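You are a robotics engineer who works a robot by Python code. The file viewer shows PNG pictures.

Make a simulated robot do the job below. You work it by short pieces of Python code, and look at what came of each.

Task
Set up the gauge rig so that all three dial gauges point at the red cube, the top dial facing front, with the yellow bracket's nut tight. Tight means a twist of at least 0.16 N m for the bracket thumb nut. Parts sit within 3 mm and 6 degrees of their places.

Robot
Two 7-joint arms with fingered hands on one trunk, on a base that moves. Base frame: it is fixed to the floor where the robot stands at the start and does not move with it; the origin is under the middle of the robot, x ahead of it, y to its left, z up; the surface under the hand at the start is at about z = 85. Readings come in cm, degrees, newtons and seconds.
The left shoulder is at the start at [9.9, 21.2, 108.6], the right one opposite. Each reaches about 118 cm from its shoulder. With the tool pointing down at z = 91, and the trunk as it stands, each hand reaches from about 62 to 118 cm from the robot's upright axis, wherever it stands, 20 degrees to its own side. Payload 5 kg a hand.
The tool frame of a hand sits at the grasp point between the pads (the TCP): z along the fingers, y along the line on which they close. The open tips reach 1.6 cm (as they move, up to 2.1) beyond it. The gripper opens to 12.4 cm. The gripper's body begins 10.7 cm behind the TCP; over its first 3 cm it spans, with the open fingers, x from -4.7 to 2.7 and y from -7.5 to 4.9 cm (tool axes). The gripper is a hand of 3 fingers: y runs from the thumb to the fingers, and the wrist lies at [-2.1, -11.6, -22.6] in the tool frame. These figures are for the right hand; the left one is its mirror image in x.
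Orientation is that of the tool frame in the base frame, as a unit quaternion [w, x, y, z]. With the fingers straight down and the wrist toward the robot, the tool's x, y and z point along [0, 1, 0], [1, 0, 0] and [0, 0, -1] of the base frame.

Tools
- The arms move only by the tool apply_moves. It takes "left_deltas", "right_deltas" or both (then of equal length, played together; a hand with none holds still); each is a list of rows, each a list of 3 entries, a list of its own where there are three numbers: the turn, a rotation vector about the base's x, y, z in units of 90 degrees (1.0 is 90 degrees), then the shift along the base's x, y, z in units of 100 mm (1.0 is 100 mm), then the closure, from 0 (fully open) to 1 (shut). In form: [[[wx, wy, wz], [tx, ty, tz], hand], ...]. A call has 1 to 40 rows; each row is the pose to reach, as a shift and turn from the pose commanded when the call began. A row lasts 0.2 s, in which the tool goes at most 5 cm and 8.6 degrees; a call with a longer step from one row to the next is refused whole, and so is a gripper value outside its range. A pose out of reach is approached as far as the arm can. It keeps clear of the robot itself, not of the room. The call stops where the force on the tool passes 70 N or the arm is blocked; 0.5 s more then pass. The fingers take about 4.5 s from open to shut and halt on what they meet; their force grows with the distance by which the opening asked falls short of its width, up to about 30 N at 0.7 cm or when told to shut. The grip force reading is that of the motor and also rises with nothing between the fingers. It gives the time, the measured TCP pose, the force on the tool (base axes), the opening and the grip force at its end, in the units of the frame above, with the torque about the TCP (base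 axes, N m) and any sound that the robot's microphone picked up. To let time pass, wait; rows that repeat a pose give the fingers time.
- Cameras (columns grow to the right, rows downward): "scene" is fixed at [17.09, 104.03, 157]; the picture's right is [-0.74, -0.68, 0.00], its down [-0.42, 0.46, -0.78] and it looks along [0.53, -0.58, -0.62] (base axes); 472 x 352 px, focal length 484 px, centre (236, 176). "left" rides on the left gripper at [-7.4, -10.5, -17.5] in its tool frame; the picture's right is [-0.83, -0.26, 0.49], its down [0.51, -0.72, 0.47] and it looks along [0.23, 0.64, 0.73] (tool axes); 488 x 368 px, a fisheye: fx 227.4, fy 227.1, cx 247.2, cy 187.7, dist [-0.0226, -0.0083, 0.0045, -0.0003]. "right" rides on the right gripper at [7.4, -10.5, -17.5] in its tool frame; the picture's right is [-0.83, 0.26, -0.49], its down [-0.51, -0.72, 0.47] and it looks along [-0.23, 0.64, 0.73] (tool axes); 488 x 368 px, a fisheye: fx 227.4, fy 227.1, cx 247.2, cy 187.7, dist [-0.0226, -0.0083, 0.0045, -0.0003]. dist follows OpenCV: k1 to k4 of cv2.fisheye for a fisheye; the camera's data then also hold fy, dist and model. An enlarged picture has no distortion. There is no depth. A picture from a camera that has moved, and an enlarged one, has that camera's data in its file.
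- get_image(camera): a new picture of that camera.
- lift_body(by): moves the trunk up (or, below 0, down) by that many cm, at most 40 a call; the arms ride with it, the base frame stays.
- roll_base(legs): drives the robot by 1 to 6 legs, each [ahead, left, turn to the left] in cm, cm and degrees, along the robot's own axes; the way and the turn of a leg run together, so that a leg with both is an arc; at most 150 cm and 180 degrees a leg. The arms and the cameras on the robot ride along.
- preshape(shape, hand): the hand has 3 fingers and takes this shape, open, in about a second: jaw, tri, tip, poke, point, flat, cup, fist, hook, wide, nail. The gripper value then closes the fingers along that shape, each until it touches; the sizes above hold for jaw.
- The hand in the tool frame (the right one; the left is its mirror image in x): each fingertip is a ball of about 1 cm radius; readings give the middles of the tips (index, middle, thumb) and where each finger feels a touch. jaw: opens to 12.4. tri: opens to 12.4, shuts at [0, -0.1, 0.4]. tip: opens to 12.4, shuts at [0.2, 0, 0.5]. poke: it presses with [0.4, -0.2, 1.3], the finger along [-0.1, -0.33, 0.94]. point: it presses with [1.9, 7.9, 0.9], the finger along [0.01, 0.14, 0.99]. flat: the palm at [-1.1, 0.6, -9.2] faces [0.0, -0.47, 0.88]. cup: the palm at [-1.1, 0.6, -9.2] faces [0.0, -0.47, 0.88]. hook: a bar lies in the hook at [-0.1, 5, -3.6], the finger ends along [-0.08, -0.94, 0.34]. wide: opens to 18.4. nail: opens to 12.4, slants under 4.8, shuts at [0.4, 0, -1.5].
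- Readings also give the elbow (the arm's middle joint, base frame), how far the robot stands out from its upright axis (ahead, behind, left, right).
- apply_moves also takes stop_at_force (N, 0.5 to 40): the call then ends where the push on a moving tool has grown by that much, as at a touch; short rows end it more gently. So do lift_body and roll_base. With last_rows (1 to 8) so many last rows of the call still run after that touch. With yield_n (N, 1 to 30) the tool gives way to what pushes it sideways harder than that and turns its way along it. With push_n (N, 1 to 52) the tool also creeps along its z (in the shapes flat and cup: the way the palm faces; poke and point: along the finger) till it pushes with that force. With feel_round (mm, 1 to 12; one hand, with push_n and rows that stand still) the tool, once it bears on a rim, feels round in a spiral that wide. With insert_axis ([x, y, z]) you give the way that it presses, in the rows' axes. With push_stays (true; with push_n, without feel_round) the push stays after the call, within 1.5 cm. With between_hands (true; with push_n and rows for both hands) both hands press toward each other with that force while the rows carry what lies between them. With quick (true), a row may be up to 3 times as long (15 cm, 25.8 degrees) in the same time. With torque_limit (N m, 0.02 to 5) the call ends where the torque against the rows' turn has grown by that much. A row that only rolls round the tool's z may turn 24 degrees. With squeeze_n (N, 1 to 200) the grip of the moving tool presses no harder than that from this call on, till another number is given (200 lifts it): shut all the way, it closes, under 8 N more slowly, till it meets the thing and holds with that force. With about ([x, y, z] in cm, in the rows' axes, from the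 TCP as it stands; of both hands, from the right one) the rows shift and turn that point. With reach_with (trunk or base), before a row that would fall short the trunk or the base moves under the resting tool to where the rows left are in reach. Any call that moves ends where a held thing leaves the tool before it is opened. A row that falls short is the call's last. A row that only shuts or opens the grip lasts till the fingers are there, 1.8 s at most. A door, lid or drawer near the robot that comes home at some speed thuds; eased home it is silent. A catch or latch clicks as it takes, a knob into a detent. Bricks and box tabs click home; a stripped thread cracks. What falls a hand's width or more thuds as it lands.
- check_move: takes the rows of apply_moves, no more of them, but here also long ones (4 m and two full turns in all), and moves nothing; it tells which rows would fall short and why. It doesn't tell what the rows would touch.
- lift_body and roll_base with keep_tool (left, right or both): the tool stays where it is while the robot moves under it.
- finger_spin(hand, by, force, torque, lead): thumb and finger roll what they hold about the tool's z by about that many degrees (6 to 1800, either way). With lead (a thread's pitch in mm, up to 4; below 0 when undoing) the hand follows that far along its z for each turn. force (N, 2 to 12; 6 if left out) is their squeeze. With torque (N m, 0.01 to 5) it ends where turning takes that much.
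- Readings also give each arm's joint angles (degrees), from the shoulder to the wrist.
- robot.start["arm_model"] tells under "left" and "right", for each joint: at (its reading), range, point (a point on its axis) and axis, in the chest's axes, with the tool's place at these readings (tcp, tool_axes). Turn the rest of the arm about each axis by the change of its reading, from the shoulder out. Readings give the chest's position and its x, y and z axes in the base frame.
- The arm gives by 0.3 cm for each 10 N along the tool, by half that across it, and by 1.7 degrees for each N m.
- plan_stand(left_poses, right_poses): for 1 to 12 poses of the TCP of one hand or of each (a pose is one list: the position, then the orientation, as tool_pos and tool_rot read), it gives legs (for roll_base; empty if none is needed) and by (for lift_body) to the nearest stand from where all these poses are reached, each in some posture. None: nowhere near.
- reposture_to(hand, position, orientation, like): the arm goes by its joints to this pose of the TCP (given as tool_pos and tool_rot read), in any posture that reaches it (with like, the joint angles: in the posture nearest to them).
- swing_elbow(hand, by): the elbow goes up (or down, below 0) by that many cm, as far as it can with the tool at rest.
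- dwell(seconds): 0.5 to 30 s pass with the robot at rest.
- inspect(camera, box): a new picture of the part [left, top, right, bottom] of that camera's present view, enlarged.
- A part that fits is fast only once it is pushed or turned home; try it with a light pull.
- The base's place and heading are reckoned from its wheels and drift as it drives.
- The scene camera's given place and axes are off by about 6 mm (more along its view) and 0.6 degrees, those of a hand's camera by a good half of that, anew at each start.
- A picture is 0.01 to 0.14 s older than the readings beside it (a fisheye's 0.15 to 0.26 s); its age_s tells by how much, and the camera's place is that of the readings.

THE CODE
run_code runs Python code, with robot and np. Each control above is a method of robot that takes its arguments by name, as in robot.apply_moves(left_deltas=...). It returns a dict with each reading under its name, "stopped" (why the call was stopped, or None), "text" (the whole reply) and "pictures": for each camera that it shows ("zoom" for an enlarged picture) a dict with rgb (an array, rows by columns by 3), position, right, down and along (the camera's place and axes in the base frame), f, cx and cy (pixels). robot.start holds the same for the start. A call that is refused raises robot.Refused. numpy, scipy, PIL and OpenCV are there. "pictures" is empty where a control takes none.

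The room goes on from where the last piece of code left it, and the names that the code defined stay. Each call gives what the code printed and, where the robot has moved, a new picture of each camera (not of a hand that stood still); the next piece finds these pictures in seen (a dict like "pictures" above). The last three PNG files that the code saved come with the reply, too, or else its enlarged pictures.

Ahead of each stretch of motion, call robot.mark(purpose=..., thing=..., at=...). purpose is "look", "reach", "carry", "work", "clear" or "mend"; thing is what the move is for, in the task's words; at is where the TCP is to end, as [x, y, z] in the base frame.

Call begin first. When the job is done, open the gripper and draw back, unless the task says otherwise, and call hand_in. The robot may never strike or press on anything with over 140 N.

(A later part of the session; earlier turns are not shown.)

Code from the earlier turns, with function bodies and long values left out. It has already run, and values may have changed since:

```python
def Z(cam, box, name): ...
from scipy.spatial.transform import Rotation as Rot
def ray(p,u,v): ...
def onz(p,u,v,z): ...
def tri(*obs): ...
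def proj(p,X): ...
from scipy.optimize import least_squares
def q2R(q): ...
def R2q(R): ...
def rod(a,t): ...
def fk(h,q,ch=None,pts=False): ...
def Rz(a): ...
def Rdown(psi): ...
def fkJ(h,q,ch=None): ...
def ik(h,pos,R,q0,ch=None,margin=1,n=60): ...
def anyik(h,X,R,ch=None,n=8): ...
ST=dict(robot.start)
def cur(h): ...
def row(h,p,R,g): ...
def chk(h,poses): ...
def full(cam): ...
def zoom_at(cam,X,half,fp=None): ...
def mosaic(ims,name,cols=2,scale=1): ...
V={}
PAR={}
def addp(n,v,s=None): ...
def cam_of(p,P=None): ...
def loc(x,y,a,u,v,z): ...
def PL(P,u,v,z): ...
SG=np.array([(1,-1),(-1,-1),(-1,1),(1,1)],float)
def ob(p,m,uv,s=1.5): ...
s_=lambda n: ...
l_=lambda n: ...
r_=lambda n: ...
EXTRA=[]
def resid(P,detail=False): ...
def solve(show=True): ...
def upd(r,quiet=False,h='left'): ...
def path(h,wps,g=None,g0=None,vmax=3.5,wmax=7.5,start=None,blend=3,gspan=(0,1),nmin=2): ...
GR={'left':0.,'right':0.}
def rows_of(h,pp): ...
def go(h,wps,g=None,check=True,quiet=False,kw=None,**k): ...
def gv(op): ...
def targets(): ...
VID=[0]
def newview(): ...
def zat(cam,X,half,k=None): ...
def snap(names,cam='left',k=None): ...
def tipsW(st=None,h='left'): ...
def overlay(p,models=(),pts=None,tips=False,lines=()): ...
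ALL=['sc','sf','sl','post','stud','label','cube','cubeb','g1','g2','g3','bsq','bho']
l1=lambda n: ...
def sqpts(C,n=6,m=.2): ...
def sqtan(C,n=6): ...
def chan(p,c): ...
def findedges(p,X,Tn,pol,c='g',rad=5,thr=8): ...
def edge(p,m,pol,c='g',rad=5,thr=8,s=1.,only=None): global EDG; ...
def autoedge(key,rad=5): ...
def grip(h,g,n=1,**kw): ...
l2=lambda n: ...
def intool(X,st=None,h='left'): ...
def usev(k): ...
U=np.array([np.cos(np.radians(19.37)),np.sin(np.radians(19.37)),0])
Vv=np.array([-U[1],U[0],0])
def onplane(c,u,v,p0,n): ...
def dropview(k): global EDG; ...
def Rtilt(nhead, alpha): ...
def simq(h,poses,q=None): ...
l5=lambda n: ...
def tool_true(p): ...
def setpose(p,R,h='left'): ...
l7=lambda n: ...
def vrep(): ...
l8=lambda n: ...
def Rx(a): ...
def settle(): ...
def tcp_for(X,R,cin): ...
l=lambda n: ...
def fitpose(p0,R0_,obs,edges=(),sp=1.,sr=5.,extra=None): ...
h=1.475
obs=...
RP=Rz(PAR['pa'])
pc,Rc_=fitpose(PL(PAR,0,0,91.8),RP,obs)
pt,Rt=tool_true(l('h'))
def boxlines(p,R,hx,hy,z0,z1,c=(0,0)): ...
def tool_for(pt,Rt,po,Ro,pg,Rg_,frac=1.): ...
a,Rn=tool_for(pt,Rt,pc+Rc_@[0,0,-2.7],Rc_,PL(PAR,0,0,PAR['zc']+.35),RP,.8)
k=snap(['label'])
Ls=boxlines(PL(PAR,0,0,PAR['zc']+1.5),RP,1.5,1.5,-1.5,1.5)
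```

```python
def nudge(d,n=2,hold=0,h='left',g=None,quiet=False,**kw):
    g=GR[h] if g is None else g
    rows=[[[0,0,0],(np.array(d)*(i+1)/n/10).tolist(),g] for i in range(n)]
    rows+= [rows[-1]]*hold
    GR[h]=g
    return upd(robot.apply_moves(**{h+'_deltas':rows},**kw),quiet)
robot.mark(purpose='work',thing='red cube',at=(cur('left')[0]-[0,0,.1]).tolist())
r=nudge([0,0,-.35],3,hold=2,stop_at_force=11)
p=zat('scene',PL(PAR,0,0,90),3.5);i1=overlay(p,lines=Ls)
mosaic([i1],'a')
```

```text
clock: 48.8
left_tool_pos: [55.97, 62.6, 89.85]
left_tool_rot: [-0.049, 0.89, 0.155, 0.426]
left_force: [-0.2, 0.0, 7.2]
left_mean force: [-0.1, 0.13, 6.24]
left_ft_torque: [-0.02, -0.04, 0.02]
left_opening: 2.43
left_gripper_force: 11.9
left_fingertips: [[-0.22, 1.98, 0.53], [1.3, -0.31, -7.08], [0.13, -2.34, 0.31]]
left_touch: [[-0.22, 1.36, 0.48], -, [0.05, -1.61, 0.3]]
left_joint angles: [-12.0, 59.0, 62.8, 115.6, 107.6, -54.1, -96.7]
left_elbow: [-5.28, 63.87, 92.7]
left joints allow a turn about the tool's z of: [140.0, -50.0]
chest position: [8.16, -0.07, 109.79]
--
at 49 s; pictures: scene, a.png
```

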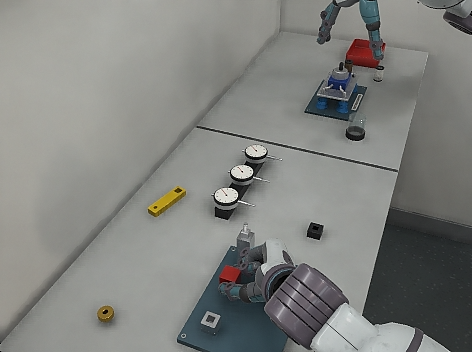

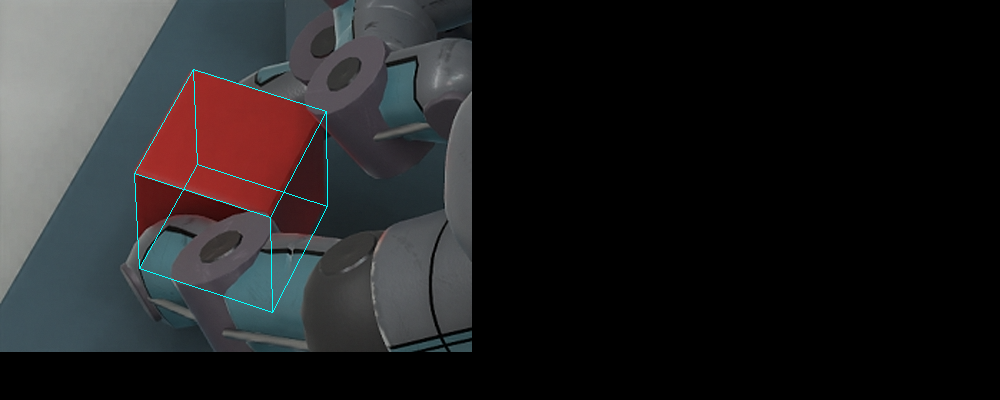

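```python
r=nudge([0,0,.65],3,hold=3)
p=zat('scene',PL(PAR,0,0,90),3.5);i1=overlay(p,lines=Ls)
mosaic([i1,zat('left',PL(PAR,0,0,89),3.2)],'a')
```

```text
clock: 50.1
left_tool_pos: [56.06, 62.68, 90.2]
left_tool_rot: [-0.05, 0.891, 0.155, 0.423]
left_force: [-1.0, 2.9, -2.5]
left_mean force: [-1.49, 2.03, -1.63]
left_ft_torque: [0.08, 0.02, -0.02]
left_opening: 2.43
left_gripper_force: 12.1
left_fingertips: [[-0.22, 1.98, 0.53], [1.3, -0.31, -7.08], [-0.1, -2.51, 0.28]]
left_touch: [[-0.13, 1.27, 0.44], -, [-0.07, -1.68, 0.39]]
left_joint angles: [-12.0, 59.3, 63.1, 115.7, 107.4, -54.4, -96.2]
left_elbow: [-5.39, 64.07, 92.66]
left joints allow a turn about the tool's z of: [140.0, -50.0]
chest position: [8.2, 0.08, 109.89]
--
at 50 s; pictures: scene, a.png
```

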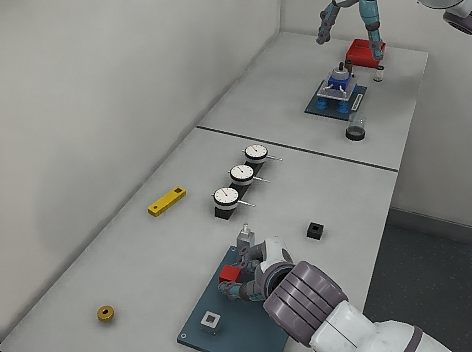

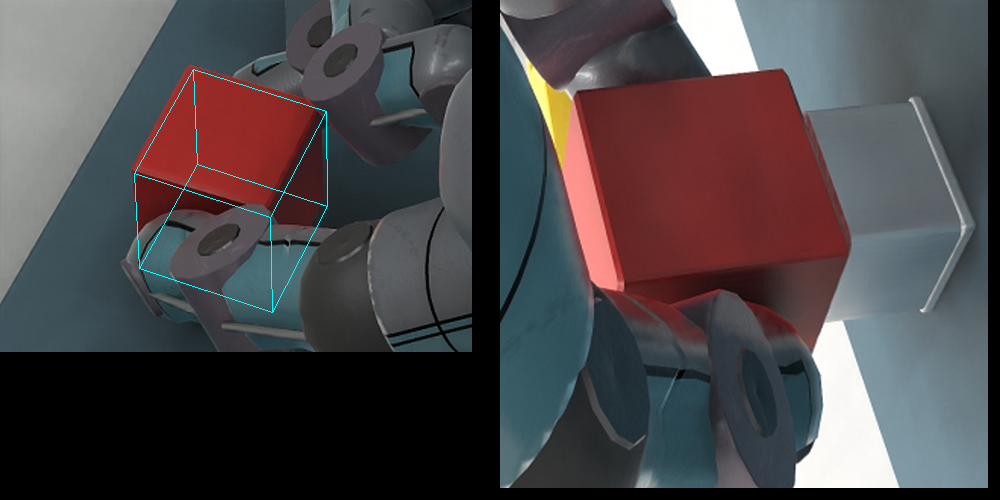

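```python
r=nudge([0,0,-1.2],7,hold=2,stop_at_force=17,squeeze_n=16)
p=zat('scene',PL(PAR,0,0,90),3.5);i1=overlay(p,lines=Ls)
mosaic([i1,zat('left',PL(PAR,0,0,89),3.2)],'a')
```

```text
clock: 52.2
left_tool_pos: [55.8, 62.56, 89.57]
left_tool_rot: [-0.05, 0.889, 0.156, 0.428]
left_force: [0.5, 0.8, 14.8]
left_mean force: [-0.29, 0.97, 14.74]
left_ft_torque: [0.03, -0.06, 0.08]
left_opening: 2.23
left_gripper_force: 15.8
left_fingertips: [[-0.22, 1.98, 0.58], [1.3, -0.31, -7.08], [0.19, -2.31, 0.29]]
left_touch: [[-0.12, 1.39, 0.54], -, [0.11, -1.73, 0.25]]
left_joint angles: [-12.6, 58.8, 62.8, 115.7, 107.7, -53.3, -97.2]
left_elbow: [-5.73, 63.98, 92.93]
left joints allow a turn about the tool's z of: [140.0, -50.0]
chest position: [8.14, -0.1, 109.95]
--
at 52 s; pictures: scene, left, a.png
```

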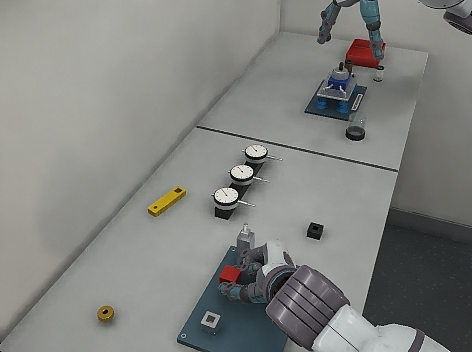

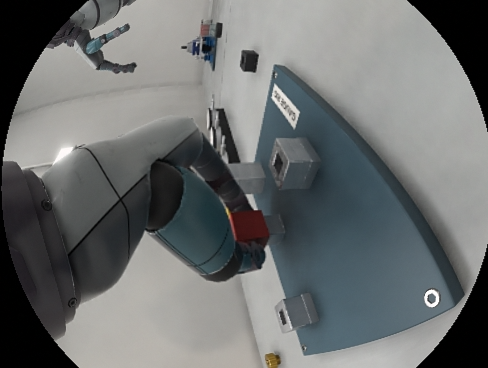

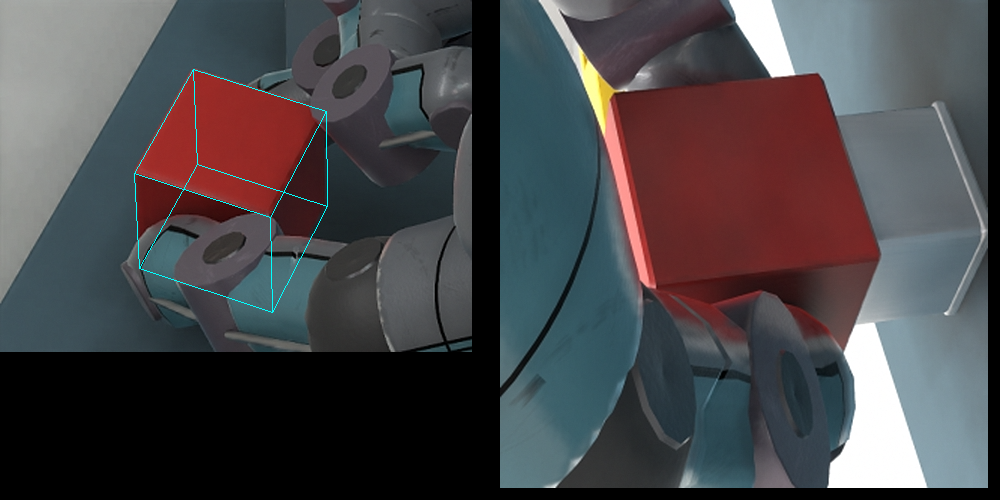

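```python
r=nudge([0,0,1.0],4,hold=3)
p=zat('scene',PL(PAR,0,0,90),3.5);i1=overlay(p,lines=Ls)
mosaic([i1,zat('left',PL(PAR,0,0,89),3.2)],'a')
```

```text
clock: 53.7
left_tool_pos: [55.95, 62.73, 89.95]
left_tool_rot: [-0.05, 0.892, 0.155, 0.423]
left_force: [-2.2, 2.2, -1.5]
left_mean force: [-2.33, 1.27, -1.49]
left_ft_torque: [0.06, 0.01, 0.06]
left_opening: 2.24
left_gripper_force: 16.4
left_fingertips: [[-0.37, 2.02, 0.58], [1.3, -0.31, -7.08], [-0.14, -2.49, 0.31]]
left_touch: [[-0.31, 1.29, 0.49], -, [-0.06, -1.67, 0.43]]
left_joint angles: [-12.4, 59.4, 63.2, 115.6, 107.7, -54.2, -96.4]
left_elbow: [-5.38, 64.14, 92.94]
left joints allow a turn about the tool's z of: [140.0, -50.0]
chest position: [8.31, 0.01, 109.97]
--
at 54 s; pictures: scene, left, a.png
```

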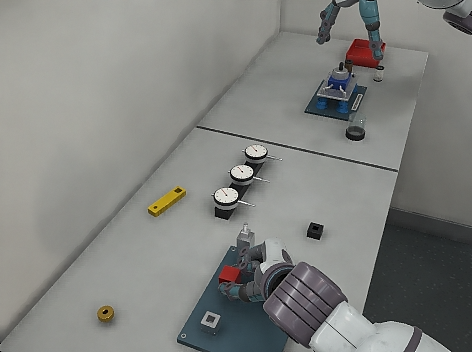

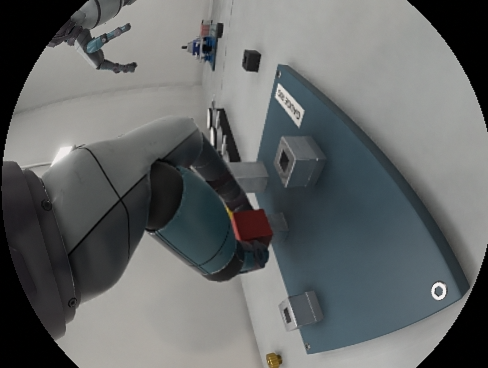

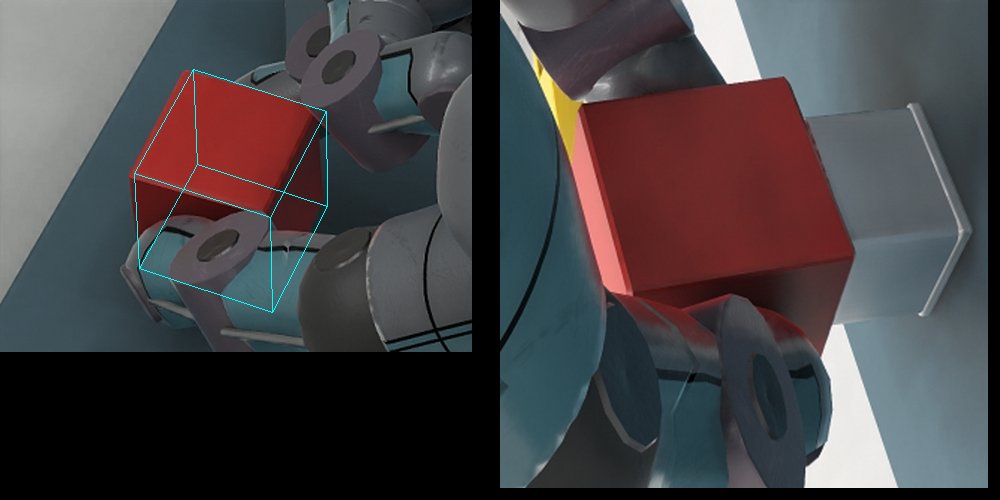

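```python
robot.mark(purpose='clear',thing='red cube',at=PL(PAR,-5,-1,99).tolist())
r=upd(robot.apply_moves(left_deltas=[[[0,0,0],[-.005,0,-.025],1.0],[[0,0,0],[-.005,0,-.025],0.67]]),quiet=True);GR['left']=.67
print(ST['left_opening'],ST['left_force'],r.get('left_touch'))
assert ST['left_opening']>3.6
p0,R=cur('left')
G3=np.array([PAR['g3x'],PAR['g3y'],88.7]);Rq=Rdown(19.3-90)
pp=path('left',[(p0-3.2*U+[0,0,3.2],R,1.6),(PL(PAR,-5,-2,100),Rtilt(199.3,-38)),(PL(PAR,0,-16,103),Rtilt(199.3,-18)),(G3+[0,0,9],Rq)],.67,vmax=3.2)
rows=rows_of('left',pp);c=robot.check_move(left_deltas=rows);print(c['text']);assert 'every row' in c['text']
robot.mark(purpose='reach',thing='dial gauge',at=G3.tolist())
r=upd(robot.apply_moves(left_deltas=rows))
r=upd(robot.preshape(shape='jaw',hand='left'),quiet=True);GR['left']=0
k=snap(['g1','g2','g3','label']);print(k)
V['scene',k,'g1']=zat('scene',[PAR['g1x'],PAR['g1y'],87.5],4.2)
mosaic([overlay(zat('scene',PL(PAR,0,0,89),3.5),lines=Ls),V['scene',k,'g1'],overlay(V['left',k,'g3'],ALL),overlay(V['left',k,'g1'],ALL)],'a')
```

```text
4.26 [-0.1, -0.5, 0.1] None
every row is in reach
left fingertips at the last pose, as now bent (base frame): [[79.5, 26.5, 97.0], [79.6, 30.3, 103.3], [77.6, 32.4, 97.2]]
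clock: 59.8
left_tool_pos: [78.53, 29.45, 97.57]
left_tool_rot: [0.001, 0.986, 0.166, -0.001]
left_force: [-0.2, 0.4, 0.4]
left_ft_torque: [0.01, 0.01, 0.04]
left_opening: 4.23
left_gripper_force: 0.0
left_fingertips: [[-0.08, 2.95, 0.54], [1.2, -0.47, -5.72], [-0.06, -3.16, 0.25]]
left_joint angles: [-31.3, 122.5, 71.4, 88.9, 128.3, -64.0, -47.3]
left_elbow: [36.75, 59.61, 118.9]
left joints allow a turn about the tool's z of: [100.0, -190.0]
chest position: [8.31, 0.06, 109.89]
--
Traceback (most recent call last):
  File "code41", line 13, in <module>
    k=snap(['g1','g2','g3','label']);print(k)
  File "code13", line 21, in snap
    p=zat(cam,*Tg[n],k)
  File "code13", line 15, in zat
    p=zoom_at(cam,X,half,c)
  File "code9", line 13, in zoom_at
    p=robot.inspect(camera=cam,box=box)['pictures']['zoom'];p['cam']=cam;p['box']=box
      ~~~~~~~~~~~~~^^^^^^^^^^^^^^^^^^^^
Refused: the op, or a key or number that it needs
at 61 s; pictures: scene, left, 274_zoom.png, 276_zoom.png, 278_zoom.png
```

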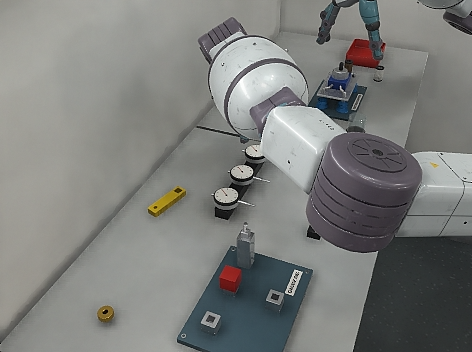

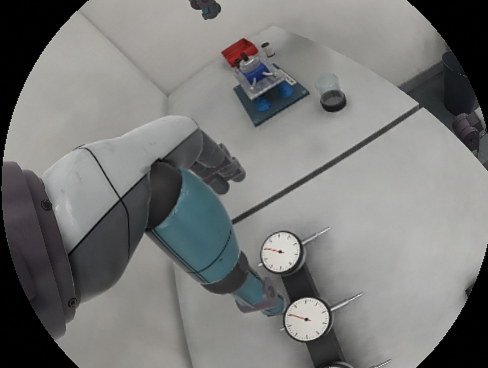

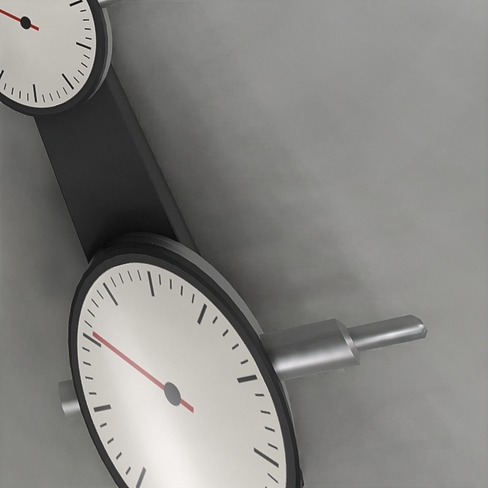

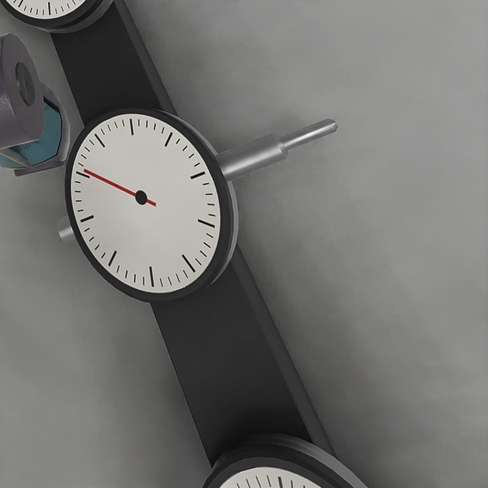

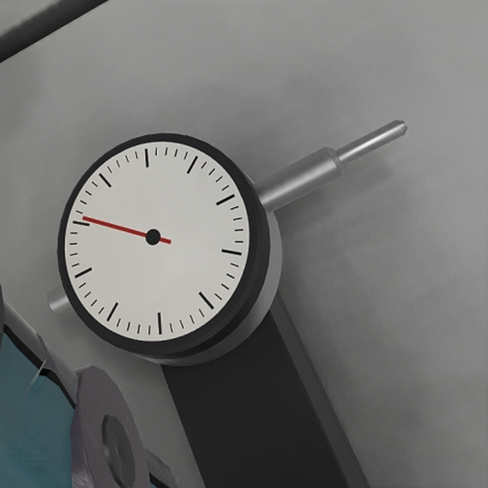

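```python
def snap(names,cam='left',k=None):
    k=k or newview();Tg=targets()
    for n in names:
        try:p=zat(cam,*Tg[n],k)
        except robot.Refused:p=None
        if p is not None: V[cam,k,n]=p
    return k
k=VID[0];usev(k)
ob(V['left',k,'g3'],'g3',[(153,237),(407,126)]);ob(V['left',k,'g2'],'g2',[(141,198),(338,124)])
solve(False)
for n in('g2','g3'):print(autoedge(('left',k,n),5))
solve();vrep()
def circ(p,R,r,z,c=(0,0),n=48):
    t=np.linspace(0,2*np.pi,n);return p+np.c_[c[0]+r*np.cos(t),c[1]+r*np.sin(t),np.full(n,z)]@R.T
def circx(p,R,r,x,z,n=24):
    t=np.linspace(0,2*np.pi,n);return p+np.c_[np.full(n,x),r*np.cos(t),z+r*np.sin(t)]@R.T
def gaugelines(p,R):
    return [circ(p,R,2.5,0),circ(p,R,2.8,-.75),circ(p,R,2.8,-1.85),circx(p,R,.4,-4.8,-.9),circx(p,R,.4,-2.8,-.9),p+np.array([[3.5,0,-.9],[-6.84,0,-.9]])@R.T]
G1=np.array([PAR['g1x'],PAR['g1y'],PAR['zg']]);RG=Rz(PAR['ga'])
L=gaugelines(G1,RG)+boxlines(G1,RG,1.4,11.7,84.97-PAR['zg'],87.2-PAR['zg'],c=(0,-9))
mosaic([overlay(zat('scene',PL(PAR,0,0,89),3.5),lines=Ls),overlay(zat('scene',G1-[1,0,1.5],5),lines=L),overlay(V['left',8,'g1'],lines=L),overlay(V['left',5,'g1'],lines=L)],'a')
```

```text
[24]
[24]
chi2 303.6 1622 scenet0=0.32±0.12; scener0=0.36±0.04; scenet1=-0.18±0.08; scener1=-0.12±0.07; scenet2=0.41±0.18; scener2=0.78±0.06; leftt0=-0.18±0.05; leftr0=-0.24±0.05; leftt1=0.41±0.04; leftr1=-0.05±0.06; leftt2=0.52±0.08; leftr2=0.12±0.06; rightt0=-0.09±0.10; rightr0=-0.22±0.12; rightt1=0.27±0.11; rightr1=0.31±0.12; rightt2=0.15±0.11; rightr2=0.27±0.08; px=56.22±0.05; py=62.87±0.05; pa=19.31±0.07; z0=86.16±0.05; zc=87.94±0.05; hc=0.55±0.00; oc=1.10±0.01; df=8.41±0.01; dl=8.41±0.02; zs=88.55±0.05; hs=0.65±0.00; os=1.29±0.00; dp=7.20±0.02; hp=1.27±0.01; zp=93.60±0.06; zst=96.71±0.06; lu=-9.99±0.02; lv=-6.21±0.01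; lw=0.80±0.00; ll=3.00±0.01; g1x=72.66±0.04; g1y=46.34±0.04; g2x=75.62±0.04; g2y=37.86±0.04; g3x=78.60±0.05; g3y=29.36±0.05; zg=89.20±0.05; ga=19.20±0.12; gt=6.84±0.02; gtz=0.90±0.02; rf=2.51±0.00; cx=53.74±0.04; cy=39.72±0.04; cz=89.75±0.06; ca=19.41±0.35; ch=1.47±0.01; bx=84.44±0.06; by=50.01±0.06; bz=86.31±0.06; ba=4.28±0.35; bh=0.72±0.01; br=0.43±20.00; bw=1.20±20.00; kx=70.52±0.04; ky=53.40±0.05; kz=86.47±0.06; ka=2.74±0.33; kp=2.63±0.04; nx=69.17±0.07; ny=81.03±0.08; nz=86.72±0.08; mx=69.47±0.05; my=59.76±0.07; ma=49.17±1.13
1 [-0.12, -0.02, -0.06, -0.07, -0.1, 0.16] [-0.057  0.018  0.02 ] [0.066 0.033 0.092]
2 [-0.04, -0.01, 0.09, 0.01, 0.01, 0.07] [ 0.053  0.043 -0.087] [ 0.078 -0.038 -0.056]
0 [0.01, -0.07, -0.04, 0.02, -0.04, 0.04] [0.066 0.008 0.028] [-0.032  0.036 -0.066]
4 [-0.03, 0.04, -0.08, -0.03, 0.07, -0.0] [ 0.084  0.056 -0.036] [ 0.009  0.    -0.167]
5 [0.1, 0.07, 0.03, 0.19, 0.08, -0.06] [0.002 0.013 0.045] [ 0.012 -0.021 -0.124]
8 [-0.01, -0.1, 0.06, 0.02, -0.09, -0.02] [ 0.041 -0.109 -0.047] [-0.115 -0.1   -0.003]
9 [0.04, 0.09, -0.05, 0.01, 0.02, -0.04] [ 0.021 -0.051 -0.159] [-0.014  0.069 -0.042]
10 [-0.0, 0.04, 0.0, -0.04, -0.01, -0.05] [ 0.08  -0.001 -0.061] [-0.009  0.013  0.059]
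12 [0.02, 0.03, 0.02, -0.02, 0.03, 0.0] [ 0.153 -0.161 -0.049] [-0.086  0.024 -0.052]
at 61 s; pictures: a.png
```

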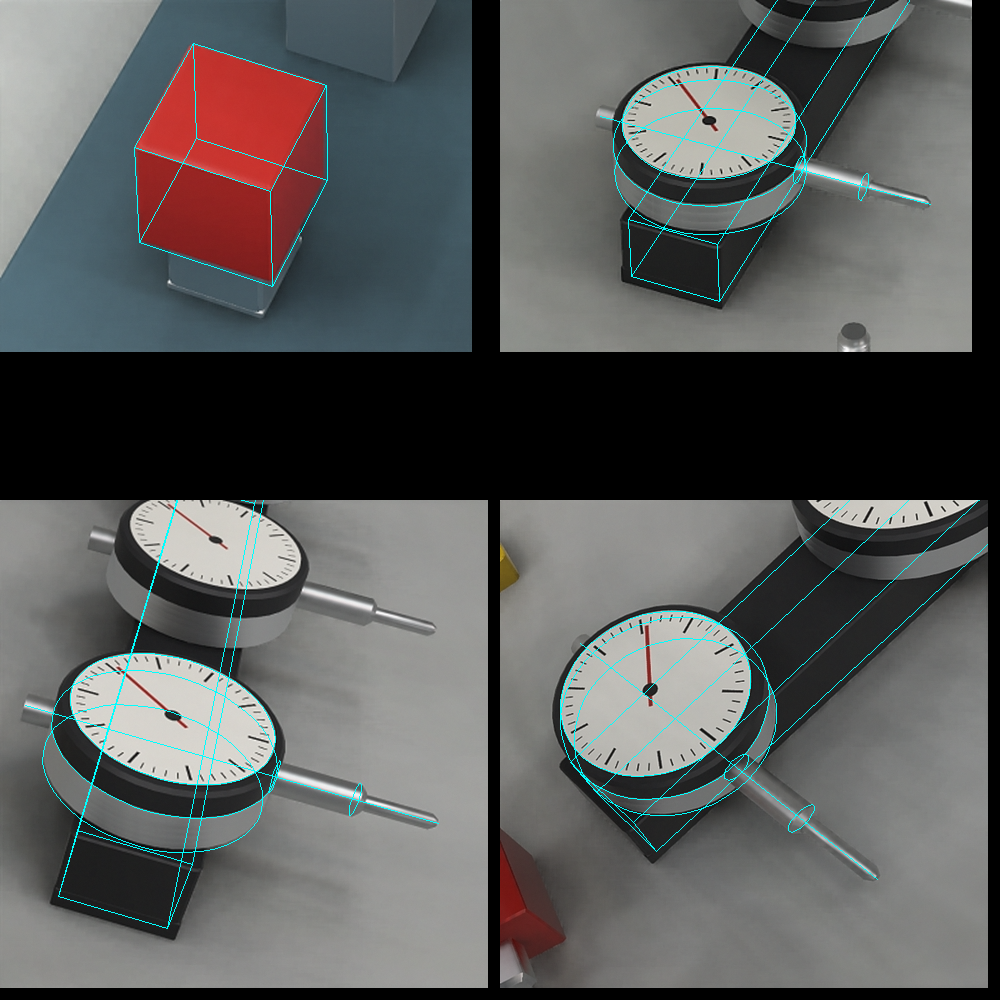

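```python
setpose(*tool_true(V['left',12,'g3']))
Rq=Rdown(19.25-90);G3=np.array([PAR['g3x'],PAR['g3y'],88.92])-Rq@[0.18,-0.15,0]
robot.mark(purpose='reach',thing='dial gauge',at=G3.tolist())
r=go('left',[(G3+[0,0,2.2],Rq,.75),(G3,Rq,.7)],g=gv(6.7),gspan=(0,.7),kw=dict(stop_at_force=8))
assert r['stopped'] is None
r=grip('left',1.0,n=2,squeeze_n=14)
k=snap(['g2','g3']);print(k)
G3c=np.array([PAR['g3x'],PAR['g3y'],PAR['zg']])
mosaic([overlay(V['left',k,'g3'],lines=gaugelines(G3c,RG),tips=True),overlay(zat('scene',G3c,5),lines=gaugelines(G3c,RG))],'a')
```

```text
clock: 64.9
left_tool_pos: [78.49, 29.19, 89.01]
left_tool_rot: [-0.001, 0.985, 0.17, 0.003]
left_force: [0.6, 0.1, 4.7]
left_ft_torque: [0.21, 0.07, -0.01]
left_opening: 6.71
left_gripper_force: 0.0
left_fingertips: [[-0.87, 4.28, 0.51], [1.44, 4.32, 0.4], [-0.02, -4.43, 0.32]]
left_touch: [-, -, [-0.49, -5.06, 1.61]]
left_joint angles: [-36.8, 121.6, 69.6, 91.2, 125.7, -57.1, -49.2]
left_elbow: [36.7, 60.26, 115.71]
left joints allow a turn about the tool's z of: [130.0, -200.0]
chest position: [8.35, 0.0, 109.85]
--
clock: 66.7
left_tool_pos: [78.48, 29.14, 88.99]
left_tool_rot: [-0.003, 0.986, 0.168, 0.002]
left_force: [-0.5, -0.7, 3.5]
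left_mean force: [-0.23, 0.54, 3.87]
left_ft_torque: [0.13, 0.05, -0.02]
left_opening: 4.69
left_gripper_force: 14.3
left_fingertips: [[-0.83, 3.12, 0.52], [1.6, 3.17, 0.44], [0.13, -3.77, 0.39]]
left_touch: [[-0.75, 2.38, 0.47], [1.45, 2.52, 1.01], [0.03, -3.34, 0.71]]
left_joint angles: [-36.8, 121.7, 69.5, 91.2, 125.6, -57.2, -49.2]
left_elbow: [36.92, 59.94, 115.42]
left joints allow a turn about the tool's z of: [130.0, -200.0]
chest position: [8.34, -0.01, 109.85]
--
13
at 67 s; pictures: scene, left, a.png
```

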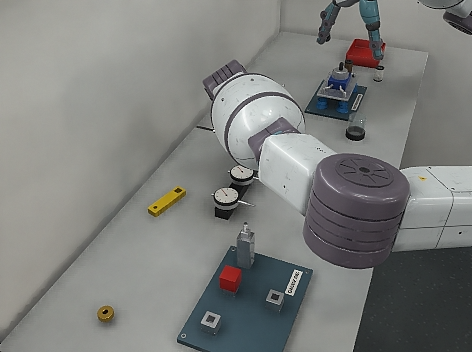

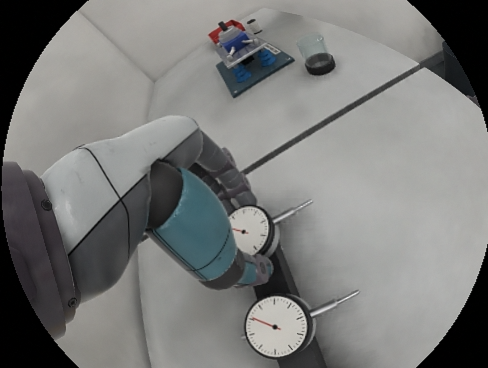

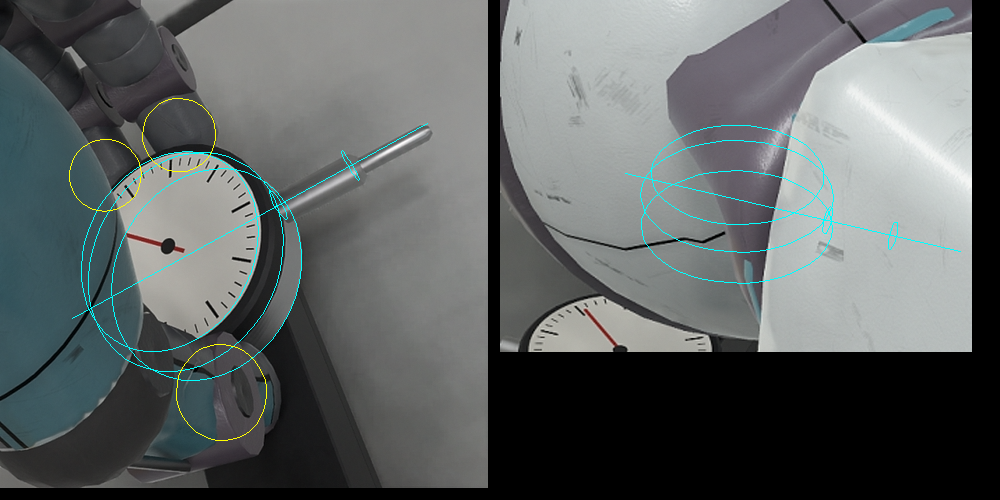

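```python
robot.mark(purpose='carry',thing='dial gauge',at=PL(PAR,0.3,8.2,90.2).tolist())
r=nudge([0,0,2.6],5,hold=2)
k=snap(['g2']);V['left',k,'h']=zat('left',cur('left')[0]-1.8*U,5.5,k)
mosaic([overlay(V['left',k,'h'],lines=gaugelines(G3c+[0,0,2.4],RG))],'a',cols=1)
```

```text
clock: 68.4
left_tool_pos: [78.32, 29.24, 91.4]
left_tool_rot: [-0.001, 0.986, 0.169, 0.001]
left_force: [-0.5, 0.2, -1.0]
left_mean force: [-0.31, -0.07, -1.19]
left_ft_torque: [-0.04, -0.03, -0.01]
left_opening: 4.61
left_gripper_force: 14.1
left_fingertips: [[-0.83, 3.12, 0.52], [1.62, 2.97, 0.55], [0.01, -3.87, 0.38]]
left_touch: [[-0.64, 2.38, 0.51], [1.21, 2.35, 0.46], [0.11, -3.03, 0.47]]
left_joint angles: [-34.9, 121.6, 69.9, 91.0, 126.3, -58.9, -48.4]
left_elbow: [36.88, 59.99, 116.29]
left joints allow a turn about the tool's z of: [120.0, -200.0]
chest position: [8.4, 0.02, 109.84]
--
at 68 s; pictures: scene, left, a.png
```

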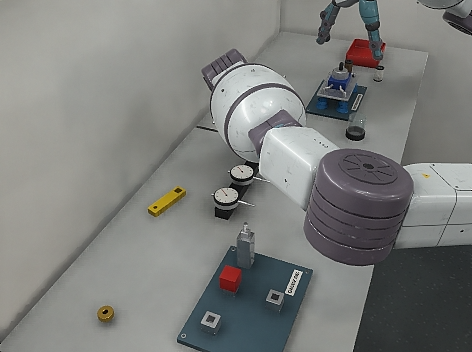

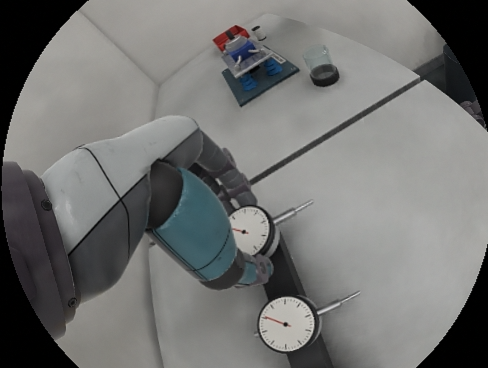

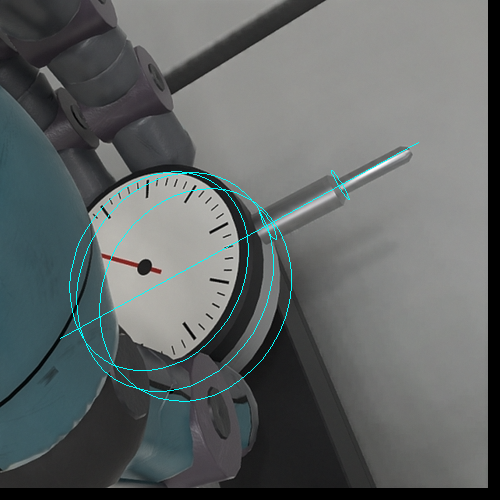

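```python
gin=np.array([0.2,-0.25,-0.22]);Rl=Rdown(19.3)
hov=tcp_for(PL(PAR,0,8.45,92.6),Rl,gin)
r=go('left',[(PL(PAR,9,-30,98),Rdown(-55)),(PL(PAR,7,-16,101.5),Rdown(-27)),(PL(PAR,4,-2,101.5),Rdown(0)),(PL(PAR,1,7,98),Rdown(16)),(hov,Rl,2)],vmax=2.8,wmax=6)
settle()
k=snap(['sf','label','post','g1','g2']);print(k)
X=PL(PAR,0,6,91.5)
V['scene',k,'h']=zat('scene',X,4.6);V['left',k,'h']=zat('left',X,5.5,k)
L=gaugelines(PL(PAR,0,8.45,92.6),Rz(109.3))
mosaic([overlay(V['scene',k,'h'],['sl']),overlay(V['left',k,'h'],['sl']),overlay(V['left',k,'sf'],ALL),overlay(V['left',k,'label'],ALL),overlay(zat('scene',G3c-[0,0,1.85],3),lines=boxlines(G3c,RG,.65,.65,-1.86,-1.85))],'a',cols=3)
```

```text
clock: 73.4
left_tool_pos: [54.01, 70.65, 92.47]
left_tool_rot: [0.001, 0.578, 0.816, 0.003]
left_force: [-0.4, 0.2, -1.6]
left_ft_torque: [0.01, 0.01, -0.01]
left_opening: 4.53
left_gripper_force: 13.7
left_fingertips: [[-0.93, 3.01, 0.5], [1.42, 3.01, 0.51], [0.03, -3.92, 0.42]]
left_touch: [[-0.67, 2.39, 0.54], [1.12, 2.34, 0.52], [0.04, -3.14, 0.41]]
left_joint angles: [-14.8, 70.5, 70.3, 111.2, 70.7, -76.1, 21.4]
left_elbow: [0.61, 67.09, 99.55]
left joints allow a turn about the tool's z of: [190.0, -80.0]
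chest position: [8.32, 0.05, 109.99]
--
15
at 74 s; pictures: scene, left, a.png
```

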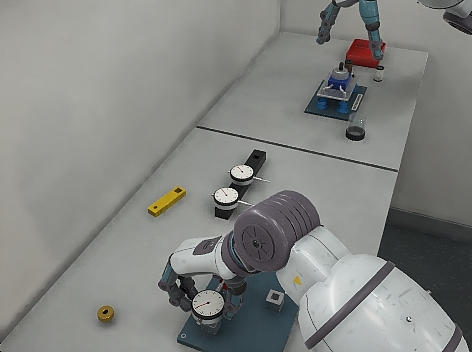

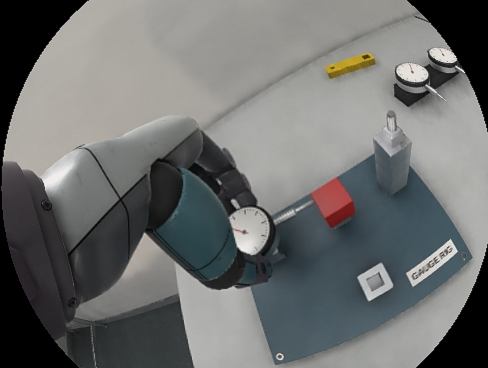

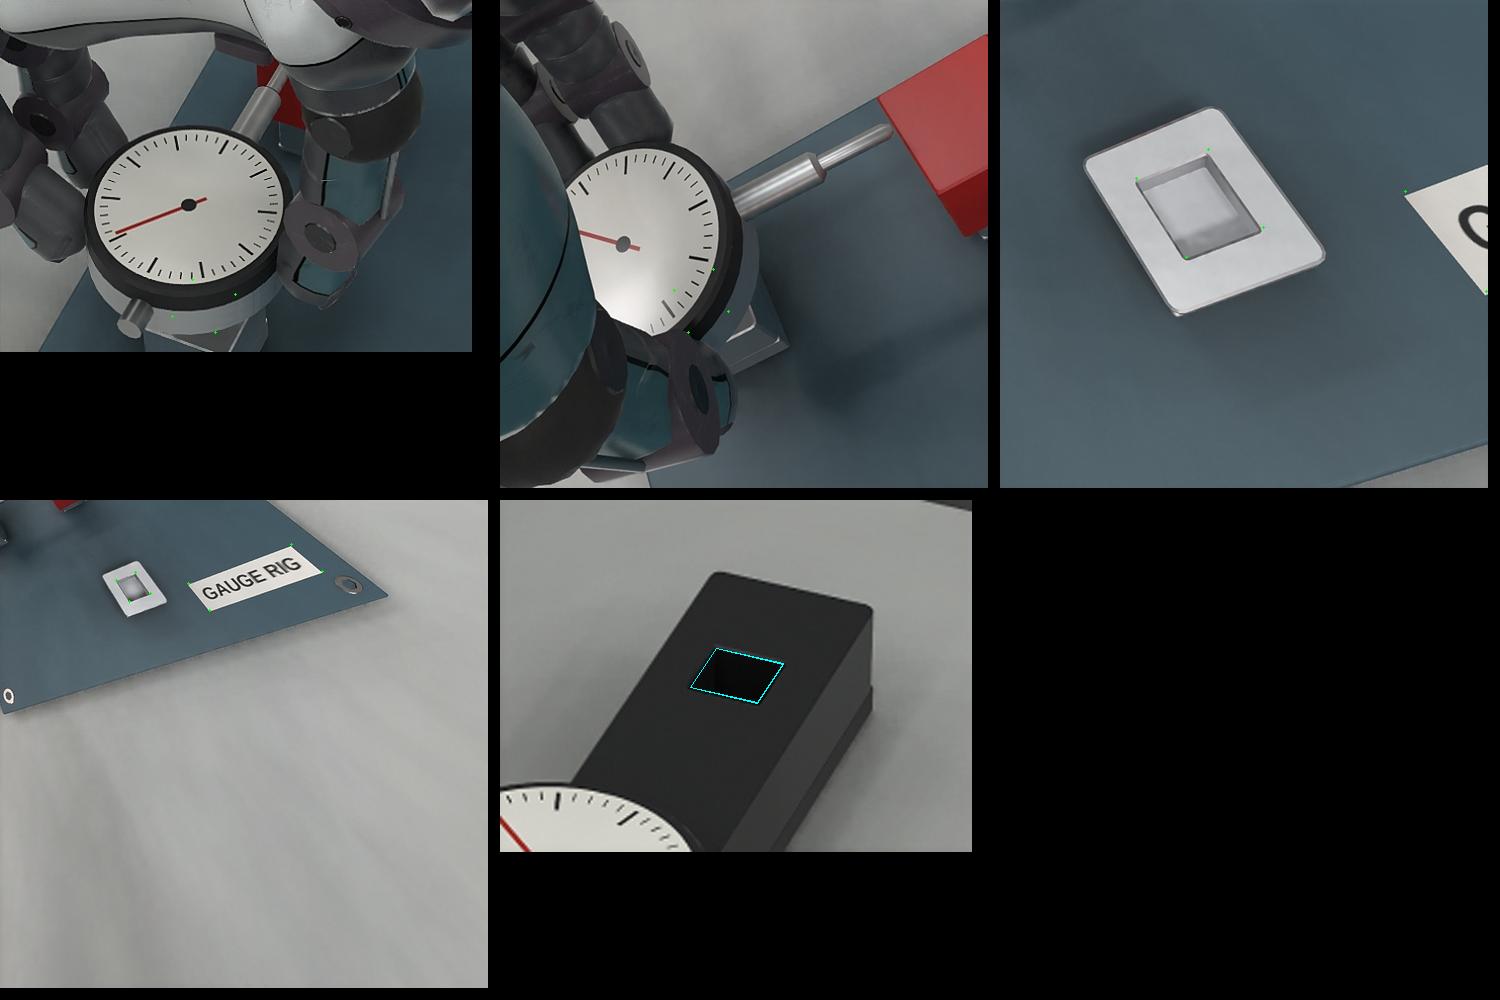

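```python
usev(k);ob(V['left',k,'sf'],'sf',[(208,153),(262,232),(186,261),(134,182)],2)
solve(False)
for n in('label','g1','g2','sf'):print(autoedge(('left',k,n),5))
solve(False);vrep()
th2=np.linspace(0,2*np.pi,48,endpoint=False)+.03;C48=np.stack([np.cos(th2),np.sin(th2),0*th2],1);T48=np.stack([np.sin(th2),-np.cos(th2),0*th2],1)
HUB=(0,0,.06);TIP=(-PAR['gt'],0,-PAR['gtz'])
def fitgauge(p0,R0_,obs,views,sr=3):
    p,R=fitpose(p0,R0_,obs,sr=sr)
    for rad in(6,3):
        ed=[]
        for pp in views:
            X=PAR['rf']*C48;idx,uv,n=findedges(pp,p+X@R.T,T48@R.T,-1,rad=rad,thr=22)
            if len(idx)>3:ed.append((pp,X[idx],uv,n,.6))
        p,R=fitpose(p0,R0_,obs,ed,sr=sr)
    print([len(e[1]) for e in ed]);return p,R
RL=Rz(PAR['pa']+90)
pg,Rg_=fitgauge(PL(PAR,0,PAR['dl'],92.6),RL,[(V['scene',k,'h'],[HUB],[(189,204)],1),(V['left',k,'h'],[HUB,TIP],[(123,244),(393,128)],1)],[V['scene',k,'h'],V['left',k,'h']])
PEG=np.array([0,0,-3.05]);SL=PL(PAR,0,PAR['dl'],PAR['zs'])
print('peg end',(pg+Rg_@PEG-SL)@RP,'tip',(pg+Rg_@TIP-PL(PAR,0,0,PAR['zc']+3))@RP)
pt,Rt=tool_true(V['left',k,'h']);print('in tool',(pg-pt)@Rt)
L=gaugelines(pg,Rg_);mosaic([overlay(V['scene',k,'h'],['sl'],lines=L),overlay(V['left',k,'h'],['sl'],lines=L)],'a')
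```

```text
[24]
[24]
[24]
[24, 23]
1 [-0.12, -0.0, -0.06, -0.06, -0.1, 0.15] [-0.068  0.023  0.016] [0.063 0.021 0.091]
2 [-0.04, -0.0, 0.09, 0.01, 0.01, 0.07] [ 0.044  0.046 -0.09 ] [ 0.074 -0.042 -0.051]
0 [0.01, -0.06, -0.05, 0.02, -0.04, 0.03] [0.055 0.01  0.033] [-0.035  0.033 -0.067]
4 [-0.03, 0.05, -0.09, -0.03, 0.07, -0.0] [ 0.071  0.06  -0.033] [ 0.01   0.001 -0.165]
5 [0.1, 0.09, 0.03, 0.19, 0.08, -0.06] [-0.006  0.023  0.043] [ 0.011 -0.028 -0.126]
8 [-0.01, -0.09, 0.06, 0.04, -0.1, -0.01] [ 0.035 -0.107 -0.052] [-0.123 -0.114 -0.005]
9 [0.05, 0.1, -0.05, 0.02, 0.02, -0.03] [ 0.016 -0.05  -0.165] [-0.02   0.058 -0.048]
10 [-0.01, 0.04, -0.0, -0.04, -0.01, -0.04] [ 0.079 -0.001 -0.054] [-0.002  0.008  0.057]
12 [0.01, 0.03, 0.02, -0.02, 0.03, 0.01] [ 0.158 -0.163 -0.051] [-0.086  0.019 -0.055]
15 [0.01, -0.06, 0.02, -0.03, 0.01, -0.02] [ 0.019  0.156 -0.02 ] [ 0.059  0.064 -0.049]
dx [ 0.282  0.007  0.096  2.073  0.768 -0.631] sd [0.024 0.019 0.037 1.738 2.905 0.952] rms 0.3
dx [ 0.285  0.014  0.13   0.8   -0.009 -1.722] sd [0.004 0.003 0.006 0.143 0.128 0.249] rms 0.75
dx [ 0.286  0.014  0.129  0.801 -0.003 -1.708] sd [0.004 0.003 0.006 0.143 0.129 0.248] rms 0.42
[48, 27]
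peg end [ 0.289 -0.041  1.127] tip [0.075 1.499 0.786]
in tool [ 0.111 -0.298 -0.281]
at 74 s; pictures: a.png
```

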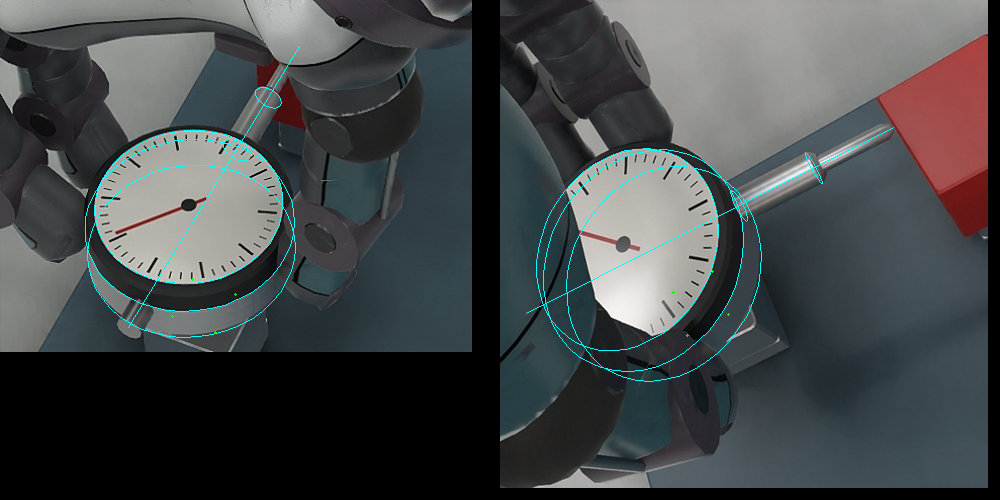

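```python
setpose(pt,Rt)
a,Rn=tool_for(pt,Rt,pg+Rg_@PEG,Rg_,SL+0.02*Vv+[0,0,.55],RL)
robot.mark(purpose='carry',thing='dial gauge',at=(a-[0,0,1.75]).tolist())
r=go('left',[(a,Rn,.3),(a-[0,0,2.0],Rn,.2)],kw=dict(stop_at_force=7))
settle();print(ST['left_mean force'])
k=snap(['sf']);X=PL(PAR,0,6.5,89.5)
V['scene',k,'h']=zat('scene',X,4.6);V['left',k,'h']=zat('left',X,5.5,k)
L=gaugelines(SL+[0,0,1.83],RL);mosaic([overlay(V['scene',k,'h'],lines=L),overlay(V['left',k,'h'],lines=L)],'a')
```

```text
clock: 77.0
left_tool_pos: [53.7, 70.72, 90.09]
left_tool_rot: [0.004, 0.566, 0.825, -0.004]
left_force: [2.0, -0.7, 2.9]
left_ft_torque: [-0.01, 0.05, -0.01]
left_opening: 4.52
left_gripper_force: 13.9
left_fingertips: [[-0.91, 3.08, 0.48], [1.42, 3.01, 0.51], [0.04, -3.73, 0.4]]
left_touch: [[-0.76, 2.41, 0.47], [1.24, 2.31, 0.46], [0.08, -2.98, 0.37]]
left_joint angles: [-15.0, 69.3, 68.2, 111.7, 69.4, -74.5, 23.4]
left_elbow: [-0.03, 67.1, 99.05]
left joints allow a turn about the tool's z of: [190.0, -80.0]
chest position: [8.34, 0.02, 109.99]
--
[2.75, -0.48, 2.91]
at 78 s; pictures: scene, left, a.png
```

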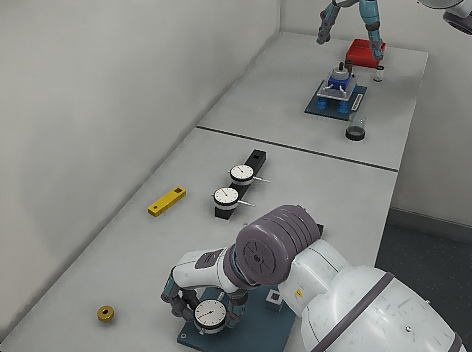

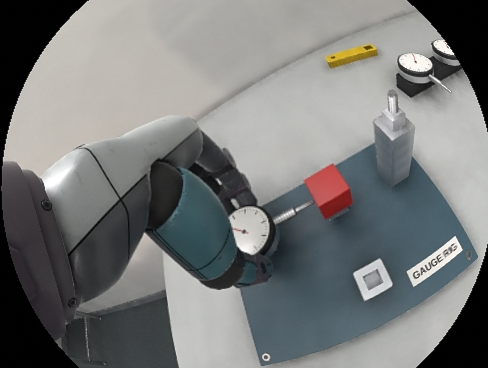

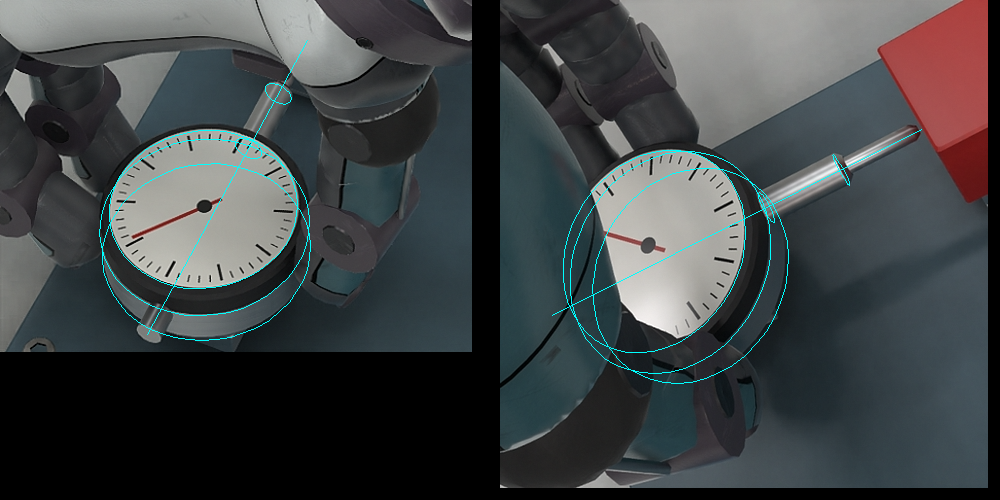

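```python
robot.mark(purpose='work',thing='dial gauge',at=cur('left')[0].tolist())
r=nudge([0.1,0,-.35],3,hold=1,stop_at_force=10)
robot.mark(purpose='clear',thing='dial gauge',at=PL(PAR,6,4,101).tolist())
r=upd(robot.apply_moves(left_deltas=[[[0,0,0],[0,0,.045],1.0],[[0,0,0],[0,0,.045],gv(7)]]),quiet=True);GR['left']=gv(7)
print(ST['left_opening'],ST['left_force'],r.get('left_touch'));assert ST['left_opening']>6.4
p0,R=cur('left')
r=go('left',[(p0+[0,0,4],R,1.6),(PL(PAR,7,3,101),Rdown(14))],vmax=2.8)
r=upd(robot.preshape(shape='nail',hand='left'));GR['left']=0
# bracket size
B0=np.array([PAR['bx'],PAR['by'],PAR['bz']]);RB=Rz(PAR['ba'])
def brlines(p,R,hw=1.15,e0=-1.2,e1=8.3,t=1.3):
    return boxlines(p,R,hw,(e1-e0)/2,-t,0,c=(0,(e0+e1)/2))+boxlines(p,R,.7,.7,-.001,0)+[circ(p,R,.45,0,(0,7.2))]
L=brlines(B0,RB)
mosaic([overlay(V['scene',0,'br'],lines=L),overlay(V['left',5,'br'],lines=L),overlay(V['right',0,'br'],lines=L),overlay(zat('scene',PL(PAR,0,5,89.5),6),lines=gaugelines(SL+[0,0,1.83],RL)+Ls)],'a')
```

```text
clock: 78.5
left_tool_pos: [53.72, 70.71, 90.04]
left_tool_rot: [0.005, 0.565, 0.825, -0.004]
left_force: [1.3, 1.1, 10.0]
left_ft_torque: [-0.01, -0.01, 0.0]
left_opening: 4.53
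left_gripper_force: 14.3
left_fingertips: [[-0.91, 3.08, 0.48], [1.42, 3.01, 0.51], [0.04, -3.73, 0.4]]
left_touch: [[-0.67, 2.42, 0.56], [1.16, 2.33, 0.46], [0.11, -3.0, 0.43]]
left_joint angles: [-15.0, 69.3, 68.0, 111.7, 69.3, -74.3, 23.5]
left_elbow: [-0.03, 67.1, 99.05]
left joints allow a turn about the tool's z of: [190.0, -80.0]
chest position: [8.19, -0.08, 109.81]
--
7.02 [0.3, 0.0, -0.4] None
clock: 82.1
left_tool_pos: [61.93, 67.87, 101.0]
left_tool_rot: [-0.002, 0.616, 0.788, -0.001]
left_force: [-0.1, 0.0, 0.0]
left_ft_torque: [0.03, -0.01, 0.03]
left_opening: 7.02
left_gripper_force: 0.1
left_fingertips: [[-0.92, 4.45, 0.51], [1.48, 4.37, 0.49], [-0.03, -4.74, 0.41]]
left_joint angles: [-12.1, 83.8, 70.7, 103.1, 77.7, -78.1, 20.5]
left_elbow: [9.22, 68.89, 106.47]
left joints allow a turn about the tool's z of: [170.0, -80.0]
chest position: [8.35, 0.04, 109.69]
--
clock: 83.0
left_tool_pos: [61.93, 67.84, 100.98]
left_tool_rot: [-0.001, 0.616, 0.788, 0.0]
left_force: [-0.7, -0.6, 0.4]
left_ft_torque: [0.02, -0.02, 0.01]
left_opening: 11.26
left_gripper_force: 0.1
left_fingertips: [[-0.01, 7.08, 0.26], [1.32, -0.45, -5.4], [-0.02, -7.1, 0.22]]
left_joint angles: [-12.1, 83.8, 70.7, 103.1, 77.6, -78.1, 20.6]
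left_elbow: [9.17, 69.07, 106.56]
chest position: [8.35, 0.03, 109.69]
--
at 84 s; pictures: scene, left, a.png
```

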